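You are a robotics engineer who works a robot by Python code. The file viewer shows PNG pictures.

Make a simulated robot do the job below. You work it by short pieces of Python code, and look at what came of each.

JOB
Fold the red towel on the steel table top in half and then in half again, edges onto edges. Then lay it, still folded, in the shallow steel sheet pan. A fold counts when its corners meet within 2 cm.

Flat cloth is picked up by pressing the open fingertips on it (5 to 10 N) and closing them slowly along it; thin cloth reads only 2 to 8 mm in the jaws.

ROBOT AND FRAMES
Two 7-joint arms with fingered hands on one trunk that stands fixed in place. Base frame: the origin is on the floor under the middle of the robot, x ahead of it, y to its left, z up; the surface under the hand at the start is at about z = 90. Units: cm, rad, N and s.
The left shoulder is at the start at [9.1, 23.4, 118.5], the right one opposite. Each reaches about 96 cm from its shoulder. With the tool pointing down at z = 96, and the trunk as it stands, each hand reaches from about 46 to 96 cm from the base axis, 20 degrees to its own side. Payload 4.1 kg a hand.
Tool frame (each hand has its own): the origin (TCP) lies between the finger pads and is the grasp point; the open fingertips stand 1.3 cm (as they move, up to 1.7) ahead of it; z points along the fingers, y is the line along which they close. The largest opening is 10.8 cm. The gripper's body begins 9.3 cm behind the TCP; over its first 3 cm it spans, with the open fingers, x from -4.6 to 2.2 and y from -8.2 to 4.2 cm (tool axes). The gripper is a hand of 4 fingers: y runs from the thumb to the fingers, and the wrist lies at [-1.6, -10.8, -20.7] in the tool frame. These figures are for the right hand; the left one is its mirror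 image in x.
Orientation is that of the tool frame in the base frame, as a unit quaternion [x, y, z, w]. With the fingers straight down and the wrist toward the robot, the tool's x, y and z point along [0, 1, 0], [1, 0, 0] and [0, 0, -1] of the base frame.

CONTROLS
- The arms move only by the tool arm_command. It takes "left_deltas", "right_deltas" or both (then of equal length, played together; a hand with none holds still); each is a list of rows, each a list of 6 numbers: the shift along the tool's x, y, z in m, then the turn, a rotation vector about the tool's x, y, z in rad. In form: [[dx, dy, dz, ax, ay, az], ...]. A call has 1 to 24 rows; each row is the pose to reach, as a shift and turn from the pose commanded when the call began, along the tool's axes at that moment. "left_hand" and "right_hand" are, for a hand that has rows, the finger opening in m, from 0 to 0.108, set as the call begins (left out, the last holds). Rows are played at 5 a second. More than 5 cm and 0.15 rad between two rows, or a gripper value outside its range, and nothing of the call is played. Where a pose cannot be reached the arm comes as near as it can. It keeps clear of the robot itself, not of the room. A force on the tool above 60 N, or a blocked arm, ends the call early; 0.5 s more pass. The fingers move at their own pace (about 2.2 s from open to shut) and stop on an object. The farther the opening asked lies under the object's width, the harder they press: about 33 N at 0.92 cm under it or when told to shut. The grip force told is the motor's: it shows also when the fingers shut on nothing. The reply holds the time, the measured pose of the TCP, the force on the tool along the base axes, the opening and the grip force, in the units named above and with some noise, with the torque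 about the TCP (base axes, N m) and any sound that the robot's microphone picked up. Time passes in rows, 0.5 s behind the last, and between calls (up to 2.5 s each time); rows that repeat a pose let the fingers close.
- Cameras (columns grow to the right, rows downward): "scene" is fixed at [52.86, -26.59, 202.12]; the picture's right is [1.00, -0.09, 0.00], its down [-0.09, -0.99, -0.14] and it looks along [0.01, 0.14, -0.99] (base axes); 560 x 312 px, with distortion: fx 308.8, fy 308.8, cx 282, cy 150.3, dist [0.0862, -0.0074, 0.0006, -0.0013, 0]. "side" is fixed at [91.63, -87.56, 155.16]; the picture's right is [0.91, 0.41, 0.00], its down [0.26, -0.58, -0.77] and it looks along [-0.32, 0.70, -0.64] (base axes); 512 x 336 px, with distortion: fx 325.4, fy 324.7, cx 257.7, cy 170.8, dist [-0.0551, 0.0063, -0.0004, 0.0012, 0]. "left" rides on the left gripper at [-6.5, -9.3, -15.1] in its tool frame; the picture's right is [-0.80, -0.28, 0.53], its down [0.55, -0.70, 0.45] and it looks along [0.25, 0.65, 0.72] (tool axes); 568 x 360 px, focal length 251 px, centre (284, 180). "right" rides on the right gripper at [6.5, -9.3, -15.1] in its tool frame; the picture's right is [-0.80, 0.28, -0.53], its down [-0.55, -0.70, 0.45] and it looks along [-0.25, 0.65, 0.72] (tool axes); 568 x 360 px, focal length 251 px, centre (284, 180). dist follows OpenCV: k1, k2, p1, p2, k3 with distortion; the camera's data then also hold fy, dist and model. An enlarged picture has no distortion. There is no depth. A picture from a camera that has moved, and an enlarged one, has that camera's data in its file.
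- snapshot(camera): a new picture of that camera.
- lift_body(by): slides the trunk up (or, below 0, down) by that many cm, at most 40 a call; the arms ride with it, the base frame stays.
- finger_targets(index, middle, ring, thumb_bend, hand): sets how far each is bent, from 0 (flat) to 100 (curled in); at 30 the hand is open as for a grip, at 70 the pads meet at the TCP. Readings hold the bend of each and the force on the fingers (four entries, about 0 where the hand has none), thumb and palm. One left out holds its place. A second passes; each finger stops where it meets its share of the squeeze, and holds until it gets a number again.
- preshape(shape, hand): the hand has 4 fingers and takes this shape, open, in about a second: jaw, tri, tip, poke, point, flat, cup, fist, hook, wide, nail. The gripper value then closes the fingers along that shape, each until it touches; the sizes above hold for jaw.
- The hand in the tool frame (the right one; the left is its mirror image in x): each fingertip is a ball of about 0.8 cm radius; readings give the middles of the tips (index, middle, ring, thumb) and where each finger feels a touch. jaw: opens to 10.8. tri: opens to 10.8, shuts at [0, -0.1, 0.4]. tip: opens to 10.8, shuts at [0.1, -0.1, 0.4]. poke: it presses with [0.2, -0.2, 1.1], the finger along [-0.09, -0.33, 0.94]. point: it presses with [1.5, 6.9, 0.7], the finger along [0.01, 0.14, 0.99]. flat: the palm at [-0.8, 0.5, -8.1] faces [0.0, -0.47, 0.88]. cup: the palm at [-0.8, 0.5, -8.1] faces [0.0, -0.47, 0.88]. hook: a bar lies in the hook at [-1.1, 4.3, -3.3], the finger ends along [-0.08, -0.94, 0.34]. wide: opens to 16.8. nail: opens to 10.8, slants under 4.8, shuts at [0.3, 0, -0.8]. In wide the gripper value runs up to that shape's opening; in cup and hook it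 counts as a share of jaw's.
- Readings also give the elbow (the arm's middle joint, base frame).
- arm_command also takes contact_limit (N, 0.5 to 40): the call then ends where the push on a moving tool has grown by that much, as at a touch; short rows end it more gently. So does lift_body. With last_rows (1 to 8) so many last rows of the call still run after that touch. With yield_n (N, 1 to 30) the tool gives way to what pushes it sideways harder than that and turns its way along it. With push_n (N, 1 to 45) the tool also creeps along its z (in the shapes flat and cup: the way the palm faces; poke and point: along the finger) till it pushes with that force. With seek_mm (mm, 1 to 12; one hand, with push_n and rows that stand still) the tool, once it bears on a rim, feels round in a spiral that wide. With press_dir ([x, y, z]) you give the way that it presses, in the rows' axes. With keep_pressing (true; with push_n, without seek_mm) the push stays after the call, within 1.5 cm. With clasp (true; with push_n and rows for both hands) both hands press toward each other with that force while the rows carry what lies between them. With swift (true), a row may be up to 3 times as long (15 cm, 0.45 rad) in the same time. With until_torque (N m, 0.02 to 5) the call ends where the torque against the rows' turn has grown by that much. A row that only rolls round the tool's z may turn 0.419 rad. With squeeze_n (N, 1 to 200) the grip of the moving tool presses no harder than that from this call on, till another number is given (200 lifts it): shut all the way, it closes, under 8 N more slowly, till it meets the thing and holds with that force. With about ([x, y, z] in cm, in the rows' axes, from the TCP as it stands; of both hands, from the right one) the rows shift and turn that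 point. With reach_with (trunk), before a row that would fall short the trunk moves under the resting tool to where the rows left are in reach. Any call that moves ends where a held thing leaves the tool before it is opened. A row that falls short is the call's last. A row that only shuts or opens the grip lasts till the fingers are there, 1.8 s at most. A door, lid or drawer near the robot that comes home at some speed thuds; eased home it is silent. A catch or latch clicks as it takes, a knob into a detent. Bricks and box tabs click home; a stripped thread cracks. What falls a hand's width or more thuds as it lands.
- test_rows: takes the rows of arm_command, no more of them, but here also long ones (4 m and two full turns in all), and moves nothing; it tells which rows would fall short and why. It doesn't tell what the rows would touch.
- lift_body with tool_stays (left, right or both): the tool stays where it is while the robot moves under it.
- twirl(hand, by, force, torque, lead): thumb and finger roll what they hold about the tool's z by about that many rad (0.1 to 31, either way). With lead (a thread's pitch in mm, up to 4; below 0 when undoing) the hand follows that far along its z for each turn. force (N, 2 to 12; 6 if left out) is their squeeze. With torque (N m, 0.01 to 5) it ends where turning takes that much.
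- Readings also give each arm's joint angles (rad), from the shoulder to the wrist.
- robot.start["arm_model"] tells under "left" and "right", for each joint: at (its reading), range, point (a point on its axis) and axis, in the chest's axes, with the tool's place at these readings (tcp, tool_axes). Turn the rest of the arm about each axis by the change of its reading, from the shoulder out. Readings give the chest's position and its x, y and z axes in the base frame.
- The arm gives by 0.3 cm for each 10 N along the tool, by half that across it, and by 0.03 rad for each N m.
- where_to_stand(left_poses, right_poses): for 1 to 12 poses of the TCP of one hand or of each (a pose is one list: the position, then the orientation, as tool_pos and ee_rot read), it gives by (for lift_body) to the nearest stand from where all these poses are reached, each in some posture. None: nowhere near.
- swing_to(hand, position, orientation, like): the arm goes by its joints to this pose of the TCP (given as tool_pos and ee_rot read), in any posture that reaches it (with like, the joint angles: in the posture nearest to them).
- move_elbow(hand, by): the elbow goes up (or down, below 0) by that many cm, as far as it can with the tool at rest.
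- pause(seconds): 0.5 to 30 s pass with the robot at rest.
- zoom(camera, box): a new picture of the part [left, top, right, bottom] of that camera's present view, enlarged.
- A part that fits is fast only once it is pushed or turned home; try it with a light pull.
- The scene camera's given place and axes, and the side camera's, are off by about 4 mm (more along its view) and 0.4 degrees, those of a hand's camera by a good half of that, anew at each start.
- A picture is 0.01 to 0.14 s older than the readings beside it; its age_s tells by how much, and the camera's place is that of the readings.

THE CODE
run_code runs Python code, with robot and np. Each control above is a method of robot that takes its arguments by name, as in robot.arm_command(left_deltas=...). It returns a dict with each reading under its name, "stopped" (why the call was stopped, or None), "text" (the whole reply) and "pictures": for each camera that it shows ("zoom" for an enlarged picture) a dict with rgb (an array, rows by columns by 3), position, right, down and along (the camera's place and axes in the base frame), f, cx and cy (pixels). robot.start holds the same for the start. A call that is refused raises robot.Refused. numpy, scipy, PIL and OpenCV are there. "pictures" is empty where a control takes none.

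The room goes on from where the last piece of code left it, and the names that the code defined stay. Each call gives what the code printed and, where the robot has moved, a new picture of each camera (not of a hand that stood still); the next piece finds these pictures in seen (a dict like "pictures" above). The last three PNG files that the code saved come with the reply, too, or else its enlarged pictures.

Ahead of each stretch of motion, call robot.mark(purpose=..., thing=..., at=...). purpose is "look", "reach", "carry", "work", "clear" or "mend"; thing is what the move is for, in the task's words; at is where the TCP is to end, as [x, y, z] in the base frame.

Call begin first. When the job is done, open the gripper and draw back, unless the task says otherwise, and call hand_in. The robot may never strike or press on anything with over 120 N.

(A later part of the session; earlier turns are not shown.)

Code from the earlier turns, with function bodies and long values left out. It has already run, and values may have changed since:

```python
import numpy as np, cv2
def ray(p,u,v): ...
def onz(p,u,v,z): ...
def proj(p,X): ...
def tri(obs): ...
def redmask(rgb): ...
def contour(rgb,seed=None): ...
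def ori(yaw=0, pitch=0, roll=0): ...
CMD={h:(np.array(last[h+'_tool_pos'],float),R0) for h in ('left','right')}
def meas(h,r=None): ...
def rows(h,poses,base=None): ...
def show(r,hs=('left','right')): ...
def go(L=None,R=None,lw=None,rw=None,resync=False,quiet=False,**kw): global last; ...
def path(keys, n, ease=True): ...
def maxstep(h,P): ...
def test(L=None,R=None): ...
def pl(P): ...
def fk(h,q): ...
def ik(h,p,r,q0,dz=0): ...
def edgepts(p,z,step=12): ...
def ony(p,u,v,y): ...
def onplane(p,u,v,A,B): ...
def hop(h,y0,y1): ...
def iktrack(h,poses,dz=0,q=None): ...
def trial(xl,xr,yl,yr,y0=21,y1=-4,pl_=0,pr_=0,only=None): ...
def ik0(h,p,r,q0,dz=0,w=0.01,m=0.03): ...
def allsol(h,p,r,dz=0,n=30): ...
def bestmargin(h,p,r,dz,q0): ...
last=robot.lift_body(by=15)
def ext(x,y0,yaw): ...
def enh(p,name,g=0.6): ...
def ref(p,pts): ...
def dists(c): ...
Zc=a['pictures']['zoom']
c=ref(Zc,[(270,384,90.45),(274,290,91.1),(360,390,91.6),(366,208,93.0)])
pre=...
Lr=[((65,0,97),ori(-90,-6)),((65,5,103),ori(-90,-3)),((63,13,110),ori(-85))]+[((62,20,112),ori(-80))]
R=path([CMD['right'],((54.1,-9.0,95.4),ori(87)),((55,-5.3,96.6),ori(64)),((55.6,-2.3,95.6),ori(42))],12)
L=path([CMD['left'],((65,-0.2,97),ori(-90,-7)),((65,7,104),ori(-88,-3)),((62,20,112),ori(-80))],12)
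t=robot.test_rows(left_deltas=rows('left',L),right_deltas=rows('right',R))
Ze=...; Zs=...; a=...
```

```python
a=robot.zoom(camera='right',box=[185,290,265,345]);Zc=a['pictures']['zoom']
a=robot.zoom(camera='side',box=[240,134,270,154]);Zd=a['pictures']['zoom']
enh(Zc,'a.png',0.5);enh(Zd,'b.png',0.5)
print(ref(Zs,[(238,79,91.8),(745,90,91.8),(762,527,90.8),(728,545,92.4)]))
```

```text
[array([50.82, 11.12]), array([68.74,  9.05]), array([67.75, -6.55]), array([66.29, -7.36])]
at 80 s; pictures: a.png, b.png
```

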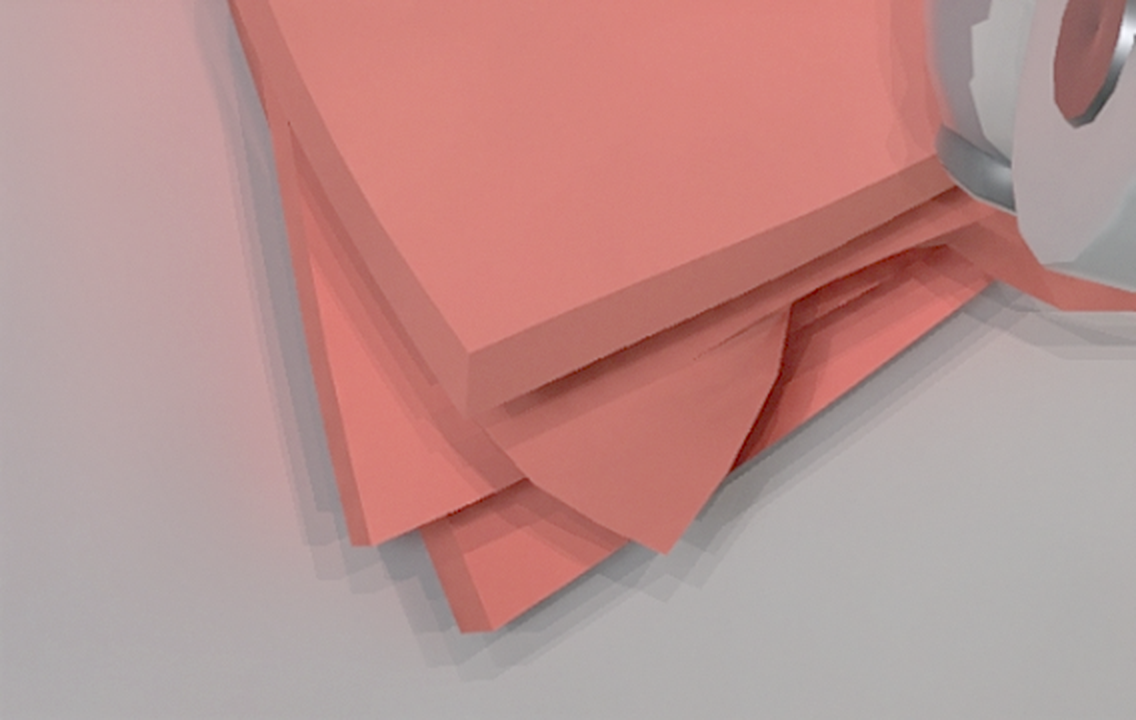

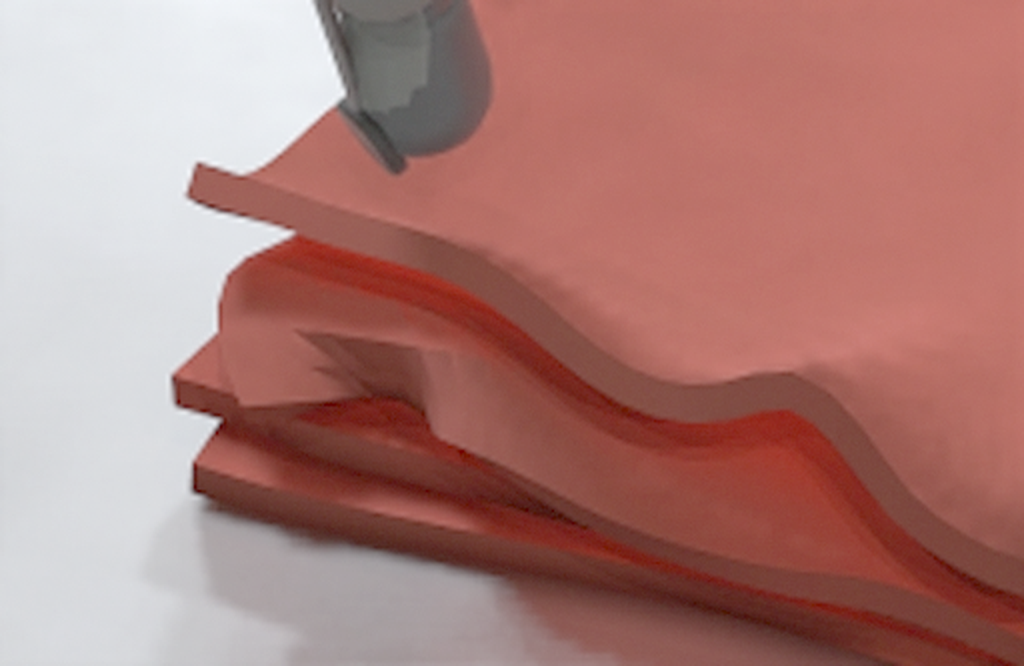

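```python
def tri2(pa,a,pb,b): return tri([(pa,a[0]/2,a[1]/2),(pb,b[0]/2,b[1]/2)])
X=[tri2(Zc,a,Zd,b) for a,b in (((493,629),(194,465)),((371,544),(173,376)),((667,553),(241,407)),((470,352),(198,163)))]
print(X);dists([x[0][:2] for x in X])
```

```text
[(array([50.58, -7.36, 90.65]), [0.12, 0.12]), (array([49.95, -6.6 , 91.22]), [0.12, 0.12]), (array([51.21, -7.34, 91.64]), [0.14, 0.14]), (array([49.93, -5.74, 93.64]), [0.12, 0.12])]
{'NR-FR': 0.99, 'NR-FL': 0.63, 'NR-NL': 1.75, 'FR-FL': 1.46, 'FR-NL': 0.85, 'FL-NL': 2.05}
at 80 s; pictures: none, as the robot has not moved
```

```python
CMD['right']=(np.array([55.63,-2.32,95.6]),ori(42))
R=path([CMD['right'],((55.7,-1.6,94.6),ori(42)),((55.7,-1.55,92.7),ori(42))],5)
r=go(None,R)
r=go(None,[CMD['right']]*6,push_n=9,resync=True)
a=robot.zoom(camera='right',box=[150,150,350,350]);Zc=a['pictures']['zoom']
a=robot.zoom(camera='side',box=[240,118,316,168]);Ze=a['pictures']['zoom']
enh(Zc,'a.png');enh(Ze,'b.png')
```

```text
t 80.9 stopped None
right [55.64, -1.51, 92.73] [0.406, 0.914, 0.0, -0.001] F [-0.3, -0.2, 1.6] w 6.38 gf 0.1 ff [0.0, 0.0, 0.0, 0.0, 0.0, 0.0] elb [46.11, -32.51, 138.32]
   tips [[0.93, 4.0, 0.36], [-0.96, 4.0, 0.44], [-2.72, 4.08, 0.08], [-0.39, -4.09, 0.32]] q [1.639, 0.642, -1.97, 1.81, -2.424, 0.538, -1.754]
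t 82.5 stopped None
right [55.62, -1.48, 92.27] [0.406, 0.914, 0.001, 0.0] F [-1.2, -0.6, 7.5] w 6.58 gf 0.0 ff [0.0, 0.0, 0.1, 0.1, 0.0, 0.0] elb [46.29, -32.52, 137.55]
   tips [[0.9, 4.12, 0.38], [-1.0, 4.08, 0.43], [-2.72, 4.08, 0.08], [-0.39, -4.09, 0.32]] q [1.625, 0.641, -1.965, 1.803, -2.438, 0.539, -1.752]
at 82 s; pictures: scene, right, side, a.png, b.png
```

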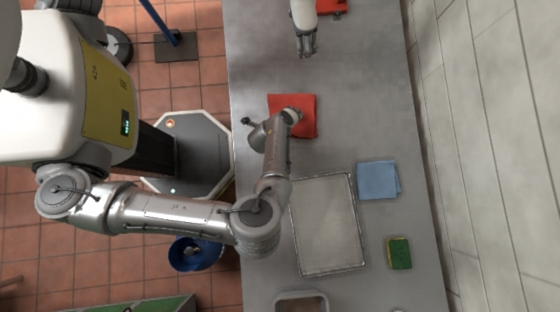

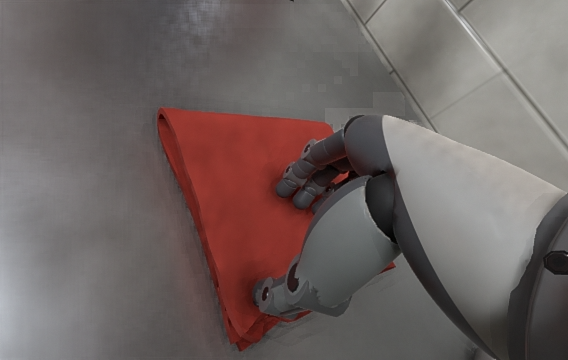

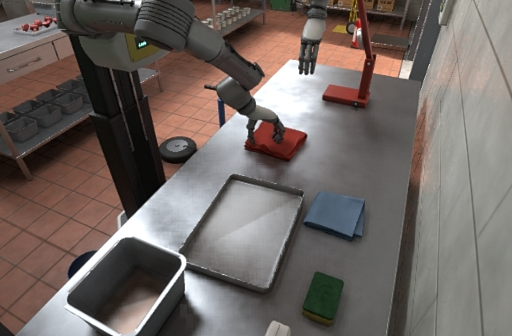

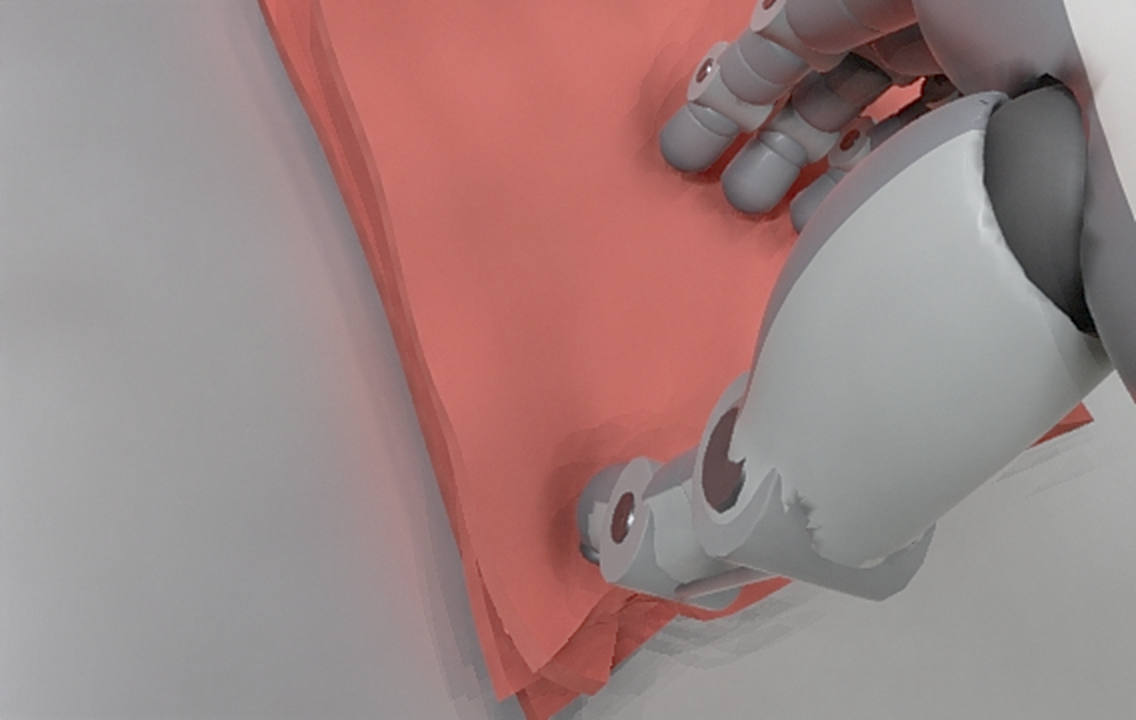

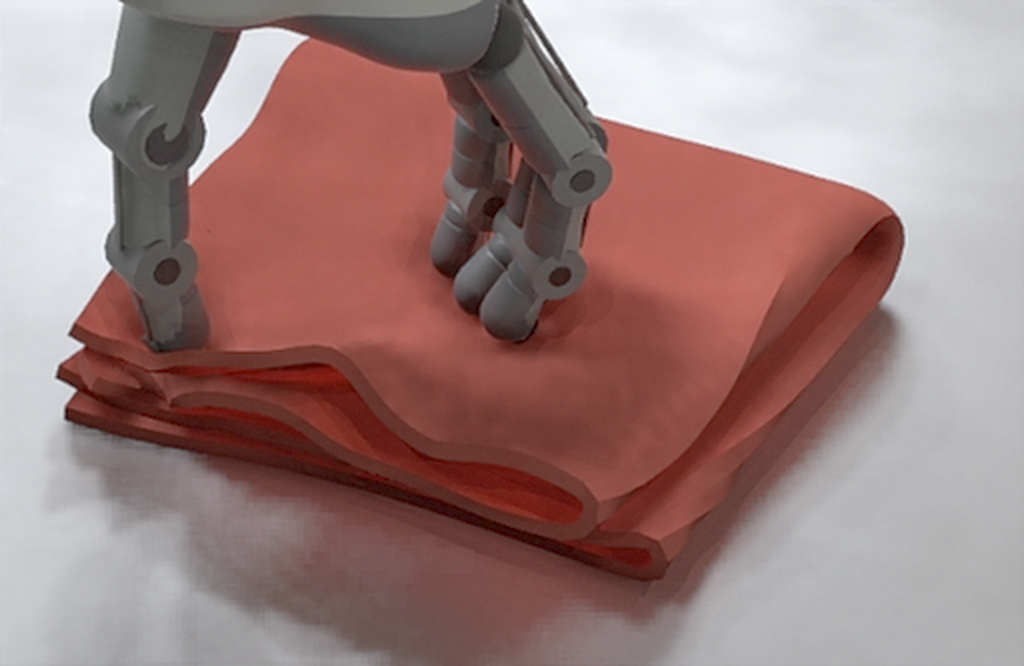

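```python
robot.mark(purpose='work',thing='pinch all four layers of the folded red towel',at=[55.6,-1.5,92.2])
r=go(None,[CMD['right']]*6,rw=2.6,push_n=9,resync=True)
a=robot.zoom(camera='right',box=[150,150,350,350]);Zc=a['pictures']['zoom']
a=robot.zoom(camera='side',box=[240,118,316,168]);Ze=a['pictures']['zoom']
enh(Zc,'a.png');enh(Ze,'b.png')
```

```text
t 84.2 stopped None
right [55.54, -1.38, 92.24] [0.406, 0.914, 0.002, 0.0] F [0.9, 0.8, 7.5] w 2.06 gf 6.0 ff [0.1, 0.0, 0.0, 0.0, 0.0, 0.0] elb [46.48, -32.63, 137.66]
   tips [[0.9, 1.52, 0.45], [-1.03, 1.78, 0.29], [-2.72, 1.58, 0.04], [0.18, -1.3, 0.15]] q [1.621, 0.641, -1.965, 1.803, -2.442, 0.541, -1.752]
at 84 s; pictures: scene, right, side, a.png, b.png
```

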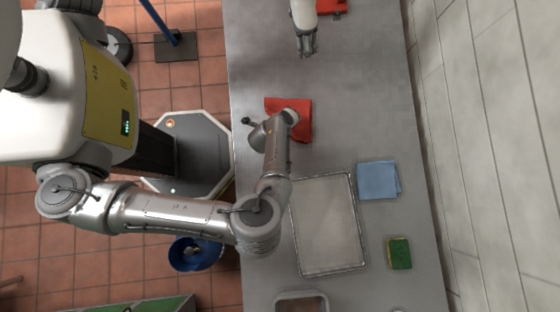

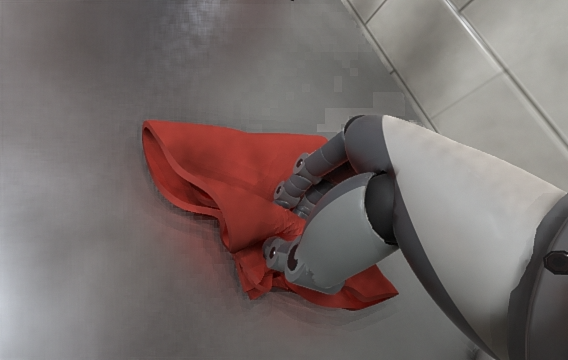

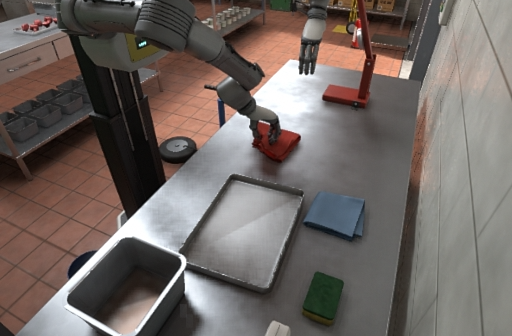

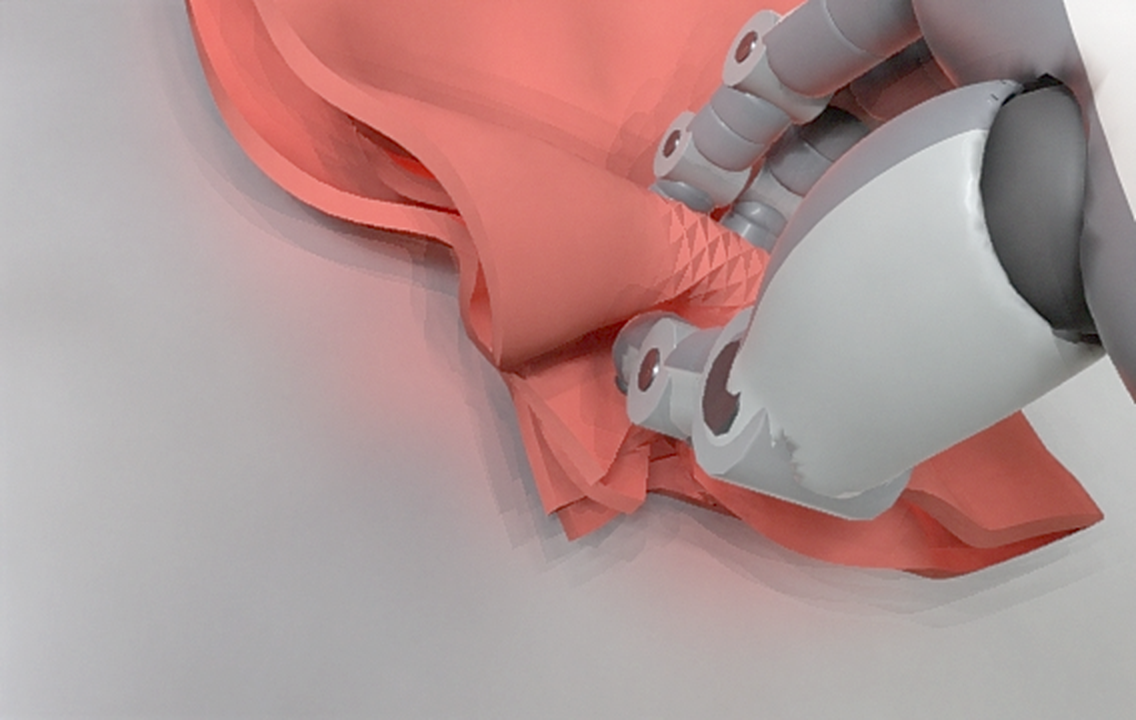

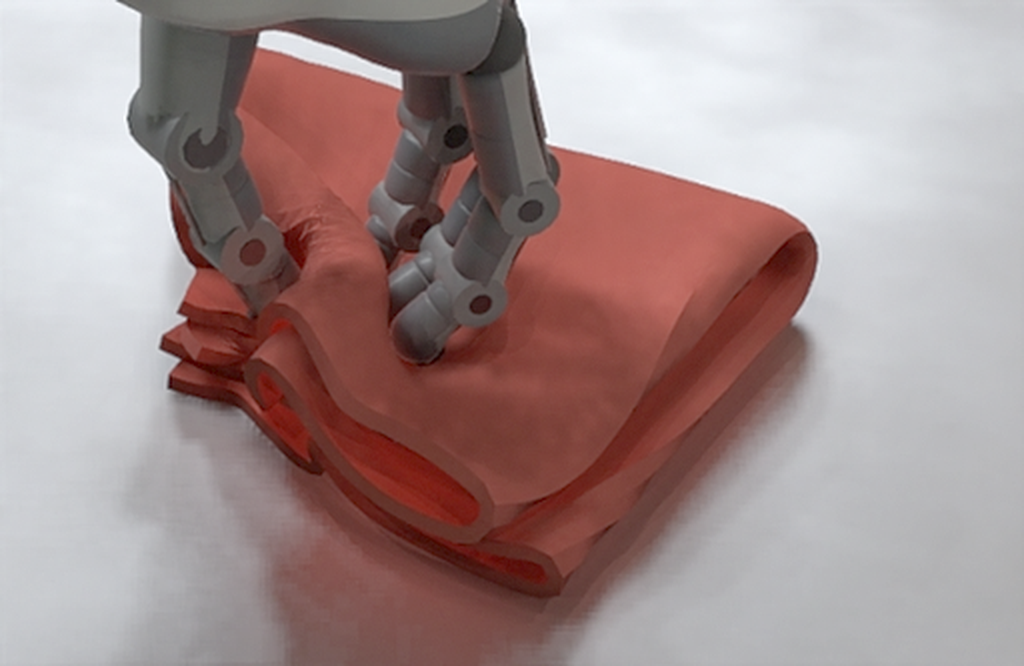

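```python
r=go(None,[CMD['right']]*4,rw=0,resync=True)
robot.mark(purpose='carry',thing='folded red towel to the sheet pan',at=[63.9,-34.3,92.6])
R=path([CMD['right'],((56.2,-0.9,95),ori(42)),((57.6,0.2,99),ori(42))],6)
r=go(None,R)
a=robot.zoom(camera='right',box=[130,150,410,360]);Zc=a['pictures']['zoom']
a=robot.zoom(camera='side',box=[240,108,320,168]);Ze=a['pictures']['zoom']
enh(Zc,'a.png');enh(Ze,'b.png')
```

```text
t 85.7 stopped None
right [55.55, -1.36, 92.29] [0.404, 0.915, 0.001, -0.001] F [0.4, 0.9, 7.4] w 0.96 gf 32.9 ff [0.1, 0.0, 0.1, 0.0, 0.0, 0.0] elb [46.4, -32.54, 137.52]
   tips [[0.9, 1.12, 0.41], [-0.9, 1.31, 0.39], [-2.82, 0.99, 0.19], [0.1, -1.05, 0.2]] q [1.625, 0.639, -1.967, 1.801, -2.436, 0.536, -1.754]
t 88.1 stopped None
right [57.62, 0.06, 98.64] [0.407, 0.913, 0.001, -0.001] F [-0.3, -0.6, -0.4] w 0.7 gf 32.7 ff [0.0, 0.1, 0.1, 0.0, 0.0, 0.0] elb [45.84, -30.61, 144.44]
   tips [[1.05, 1.16, 0.38], [-0.9, 1.31, 0.39], [-2.66, 0.62, 0.14], [0.1, -1.05, 0.2]] q [1.808, 0.632, -2.035, 1.777, -2.21, 0.449, -1.831]
at 88 s; pictures: scene, right, side, a.png, b.png
```

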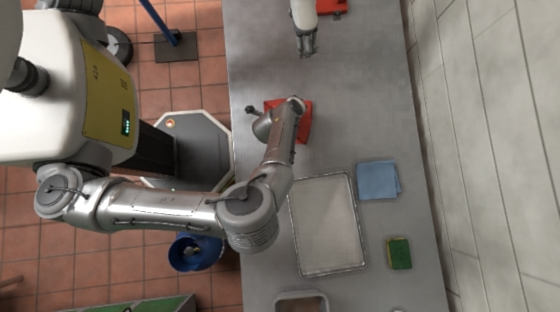

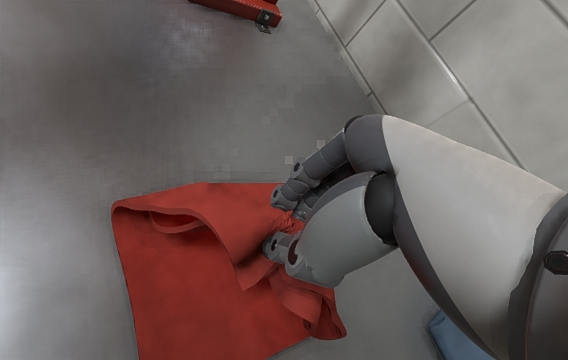

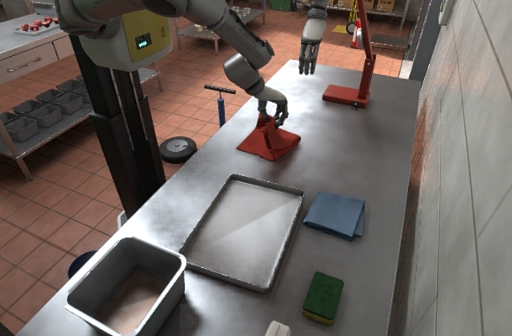

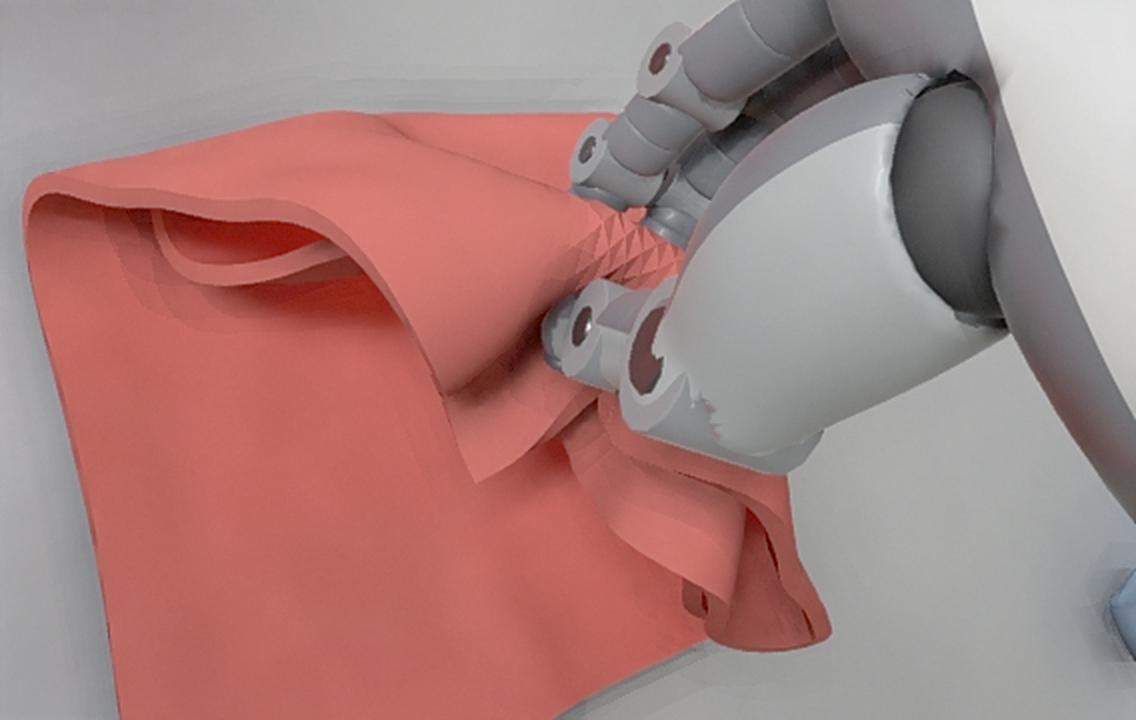

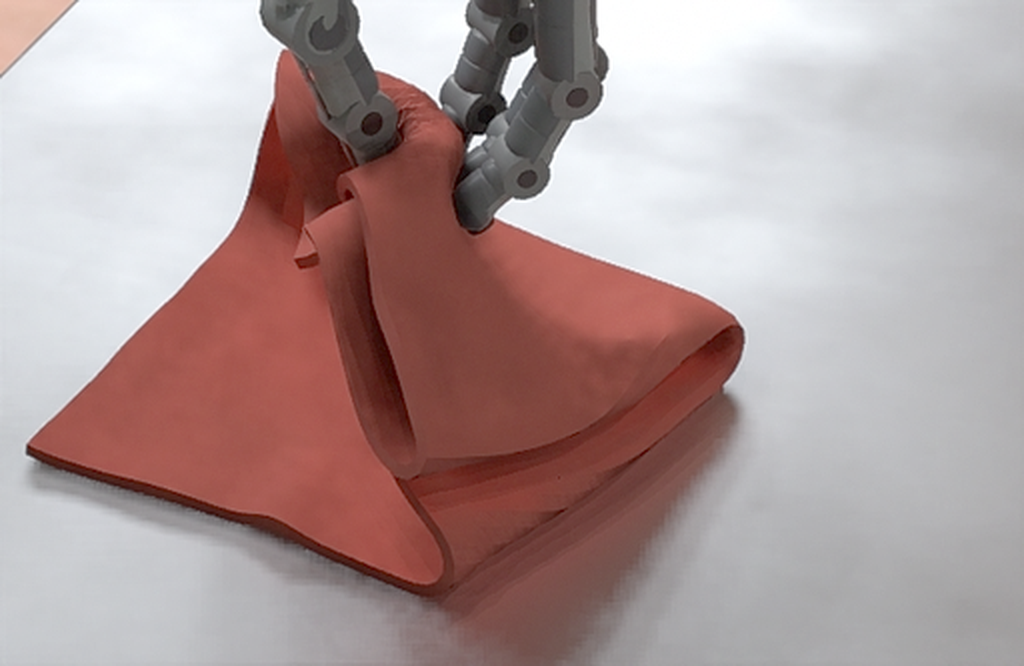

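```python
print('NR now',onz(Ze,28/2,444/2,90.45))
print('NL tip',tri2(Zc,(477,482),Ze,(298,264)))
P,Rr=meas('right');print(P,[P+Rr.apply(t) for t in last['right_fingertips']])
a=robot.zoom(camera='side',box=[250,112,290,142]);Zd=a['pictures']['zoom'];enh(Zd,'a.png',0.5)
a=robot.zoom(camera='left',box=[290,70,440,220]);Zb=a['pictures']['zoom'];enh(Zb,'b.png',0.5)
a=robot.zoom(camera='scene',box=[250,86,330,150]);Zs=a['pictures']['zoom'];enh(Zs,'c.png')
```

```text
NR now [47.72 -8.09 90.45]
NL tip (array([54.52, -2.78, 95.73]), [0.04, 0.04])
[57.62  0.06 98.64] [array([57.78,  1.62, 98.26]), array([59.2 ,  0.27, 98.25]), array([59.86, -1.5 , 98.49]), array([56.77, -0.57, 98.44])]
at 88 s; pictures: a.png, b.png, c.png
```

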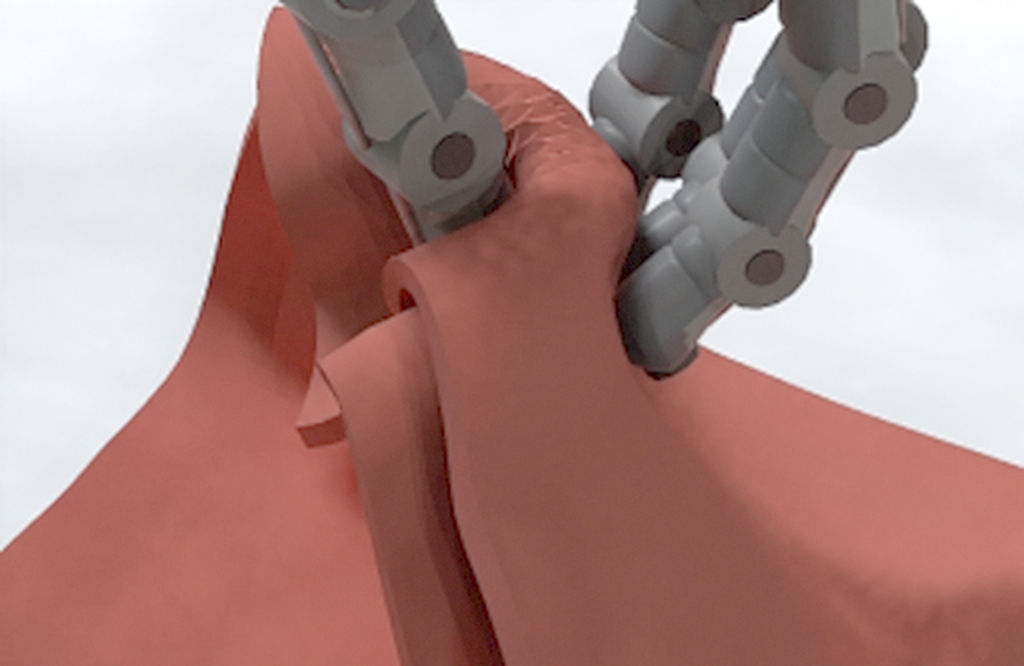

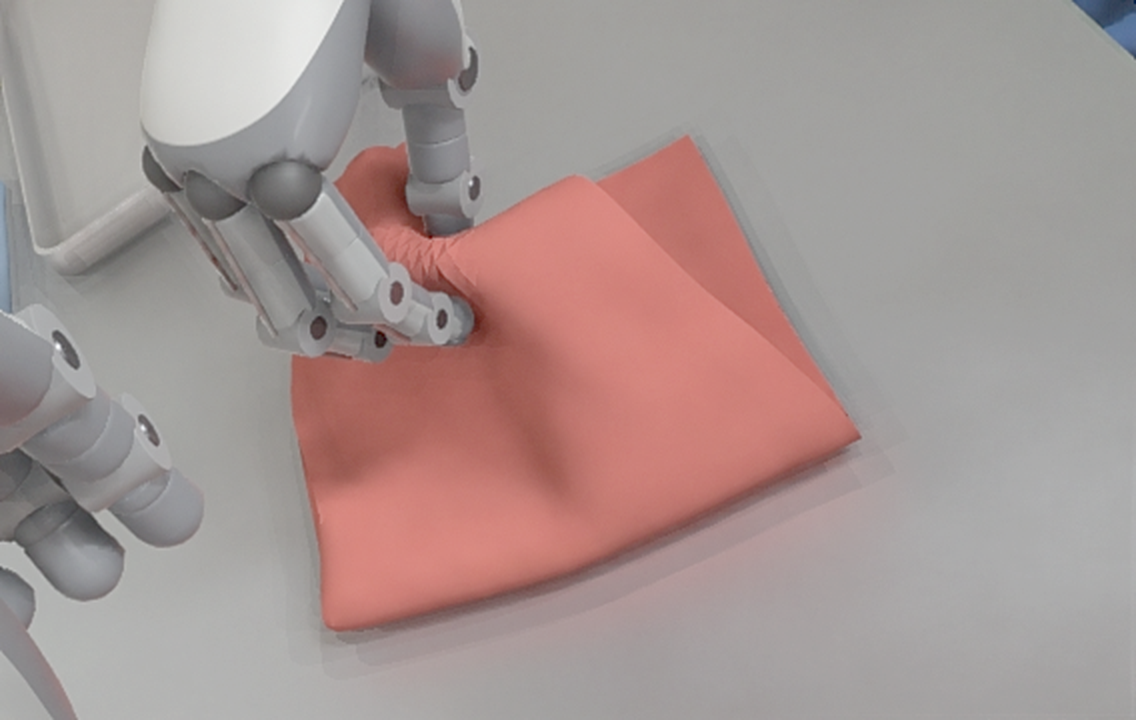

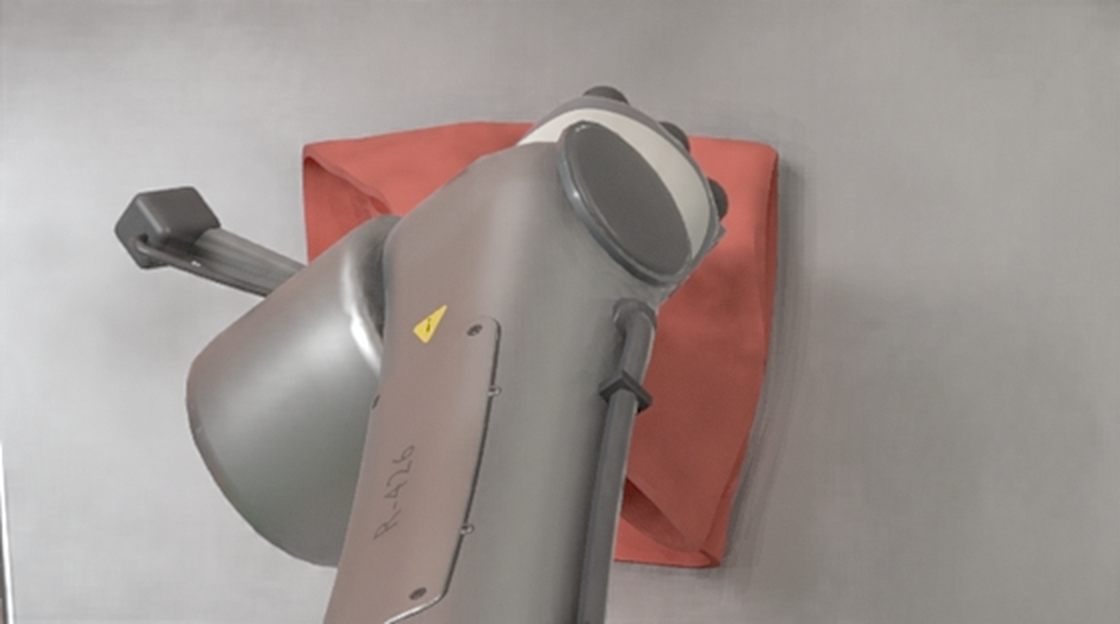

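```python
CMD['right']=(np.array([57.6,0.1,98.64]),ori(42))
robot.mark(purpose='mend',thing='lay the three lifted layers of the red towel back on the bottom one',at=[55.95,-1.35,92.3])
R=path([CMD['right'],((56.3,-1.1,96.6),ori(41,-8)),((55.7,-1.65,94.8),ori(40,-12))],6)
t=robot.test_rows(right_deltas=rows('right',R));print(t['text'][:100])
r=go(None,R)
a=robot.zoom(camera='right',box=[130,130,430,360]);Zc=a['pictures']['zoom']
a=robot.zoom(camera='side',box=[232,112,316,168]);Ze=a['pictures']['zoom']
enh(Zc,'a.png');enh(Ze,'b.png')
```

```text
every row is in reach
right fingertips at the last pose, as now bent (base frame): [[55.9, -0.3, 94.
t 89.8 stopped None
right [55.76, -1.67, 94.81] [0.42, 0.901, -0.094, -0.046] F [0.2, -0.5, 0.5] w 0.55 gf 32.9 ff [0.0, 0.1, 0.0, 0.0, 0.1, 0.0] elb [46.23, -26.04, 144.27]
   tips [[1.01, 1.03, 0.47], [-0.99, 1.2, 0.45], [-2.75, 0.62, 0.04], [0.1, -1.09, 0.33]] q [1.855, 0.515, -2.225, 1.653, -1.733, 0.353, -2.162]
at 90 s; pictures: scene, right, side, a.png, b.png
```

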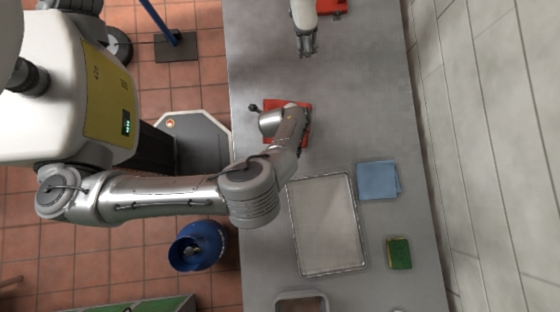

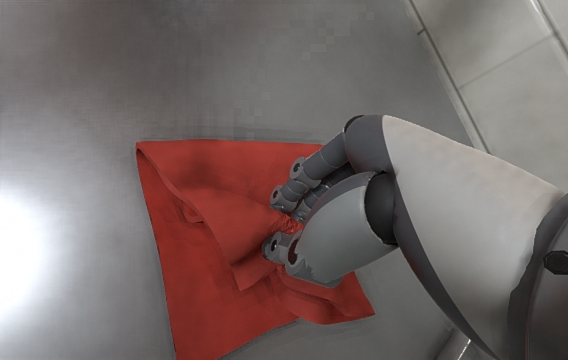

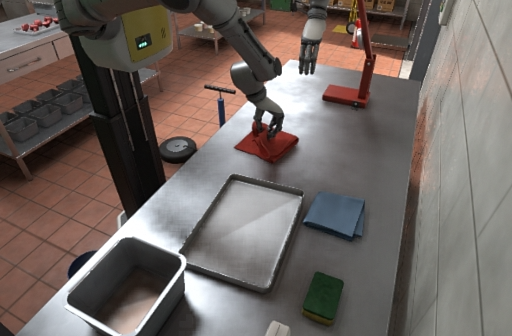

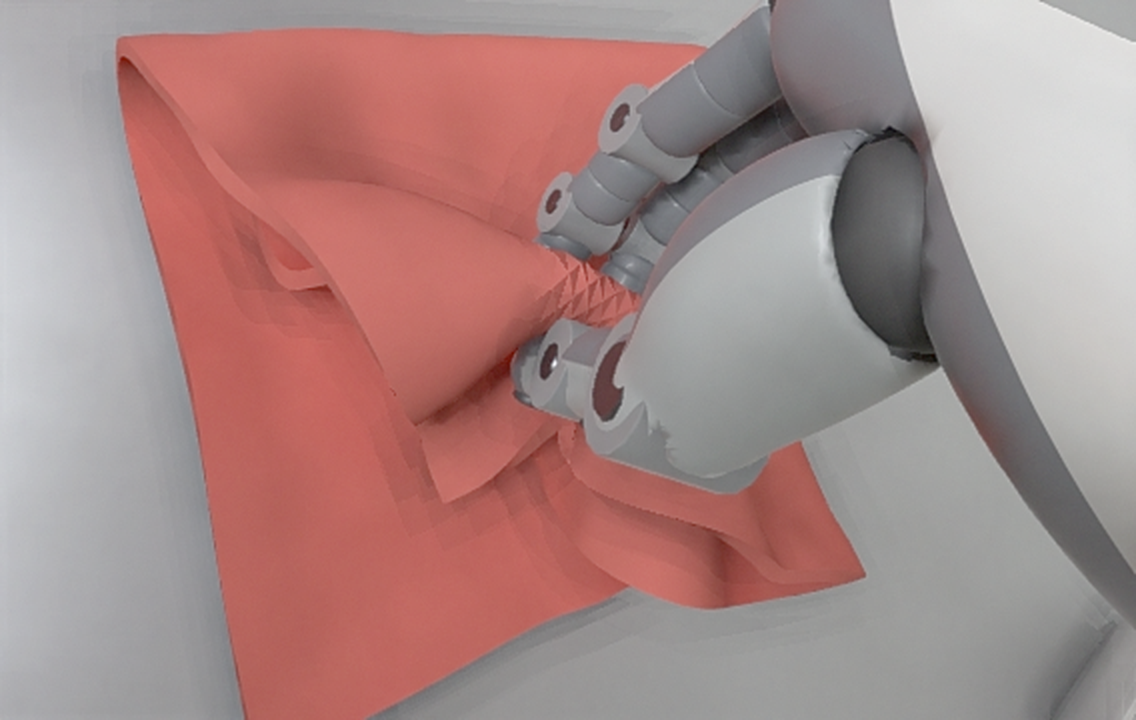

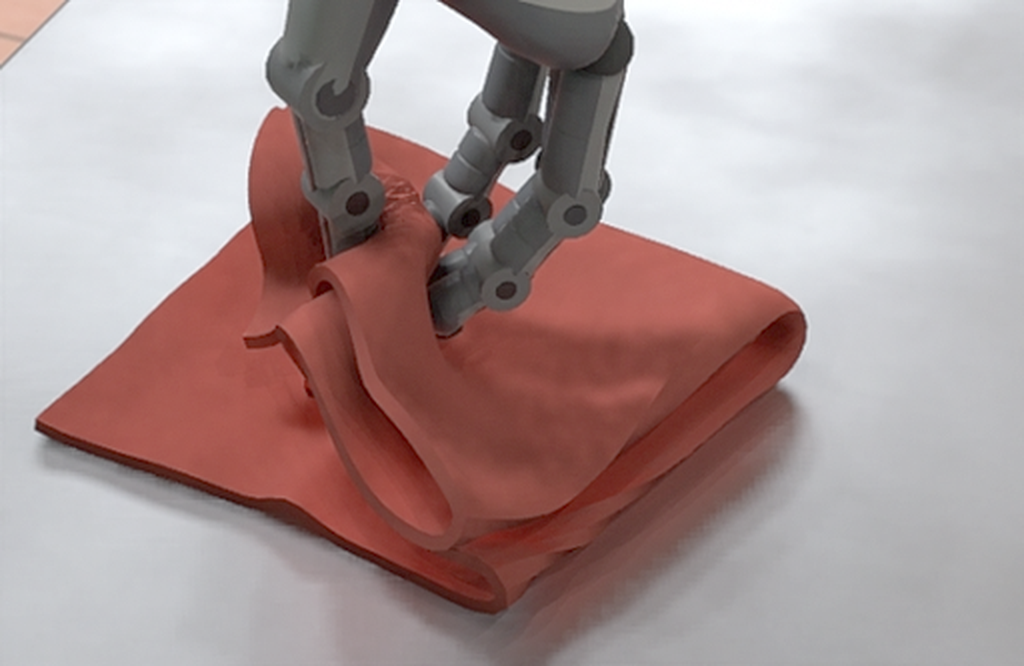

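```python
P,Rr=meas('right');u=np.array([np.cos(np.radians(40)),np.sin(np.radians(40)),0])
print('NL',tri2(Zc,(447,501),Ze,(246,340)),'NR',onz(Ze,36/2,421/2,90.45))
print('inner tip',onplane(Ze,308/2,395/2,P,P+u),onz(Ze,308/2,397/2,90.6),onz(Ze,308/2,397/2,91.2))
a=robot.zoom(camera='side',box=[249,128,277,152]);Zd=a['pictures']['zoom'];enh(Zd,'a.png',0.4)
a=robot.zoom(camera='right',box=[220,240,320,330]);Zb=a['pictures']['zoom'];enh(Zb,'b.png',0.4)
```

```text
NL (array([52.1 , -4.69, 92.65]), [0.13, 0.13]) NR [46.83 -8.11 90.45]
inner tip [53.44 -3.62 90.4 ] [53.6  -3.97 90.6 ] [53.95 -4.75 91.2 ]
at 90 s; pictures: a.png, b.png
```

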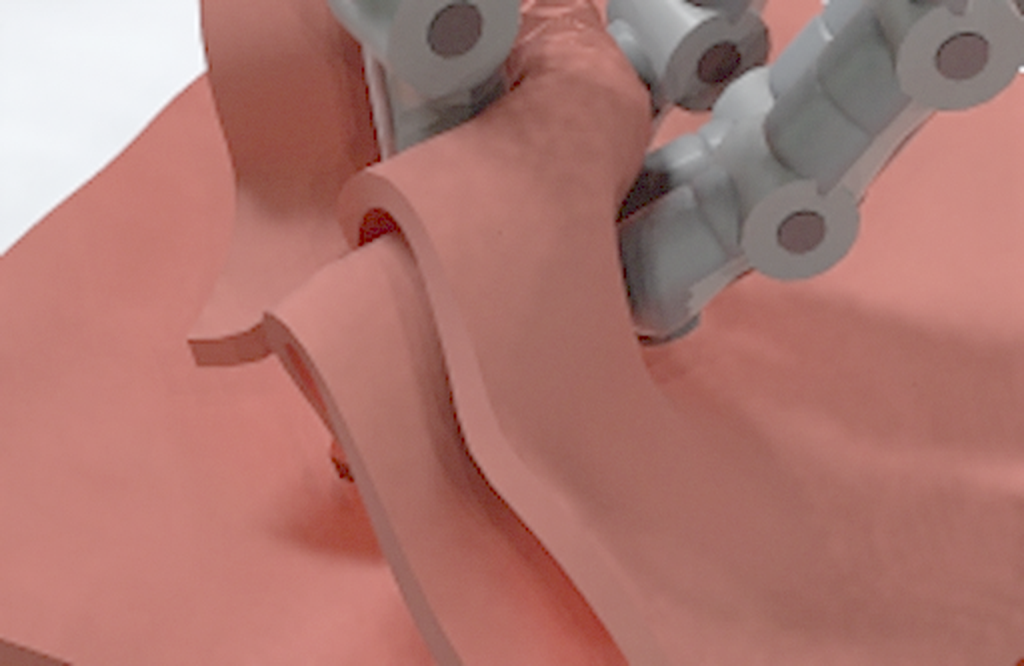

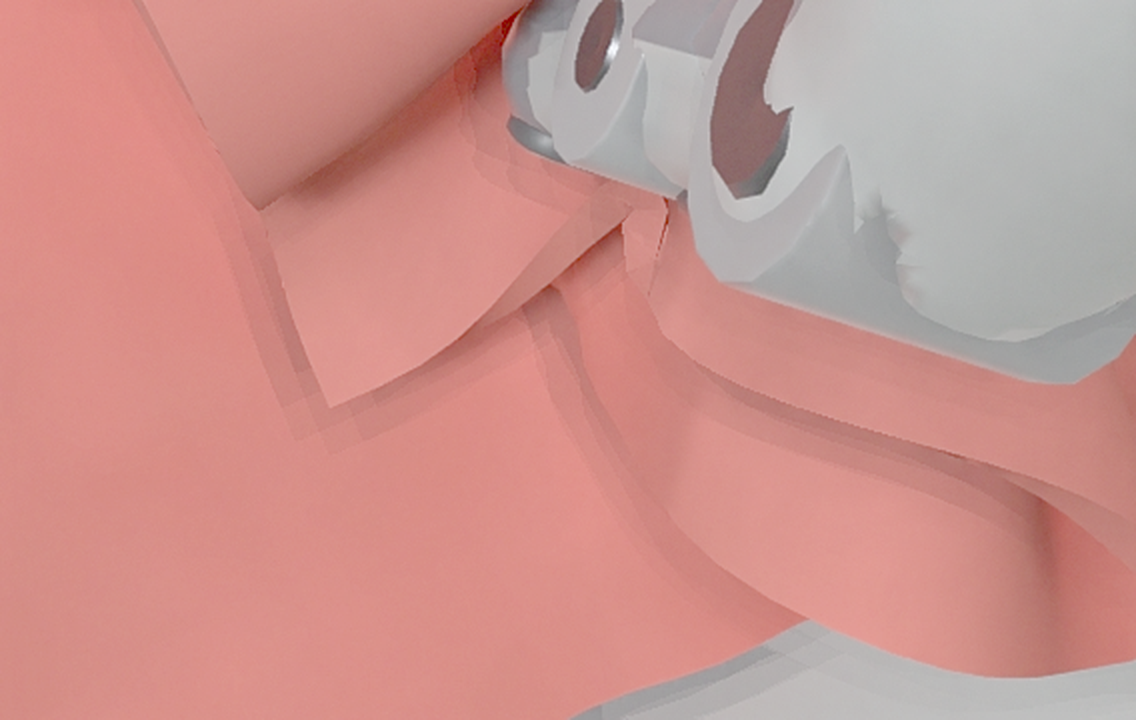

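```python
R=path([CMD['right'],((56.2,-1.25,93.6),ori(40,-8)),((56.5,-1.0,92.4),ori(39,0))],6)
r=go(None,R)
a=robot.zoom(camera='right',box=[130,130,430,360]);Zc=a['pictures']['zoom']
a=robot.zoom(camera='side',box=[232,112,316,168]);Ze=a['pictures']['zoom']
a=robot.zoom(camera='right',box=[200,230,330,340]);Zb=a['pictures']['zoom']
enh(Zc,'a.png');enh(Ze,'b.png');enh(Zb,'c.png',0.7)
```

```text
t 91.7 stopped None
right [56.44, -1.19, 92.61] [0.428, 0.904, -0.001, 0.0] F [-1.2, -0.2, 6.7] w 0.49 gf 32.9 ff [0.0, 0.0, 0.1, 0.1, 0.1, 0.0] elb [46.45, -32.45, 137.35]
   tips [[0.97, 1.16, 0.49], [-1.14, 1.25, 0.47], [-2.75, 0.62, 0.04], [0.05, -1.09, 0.18]] q [1.607, 0.635, -1.936, 1.775, -2.396, 0.574, -1.773]
at 92 s; pictures: scene, right, side, a.png, b.png, c.png
```

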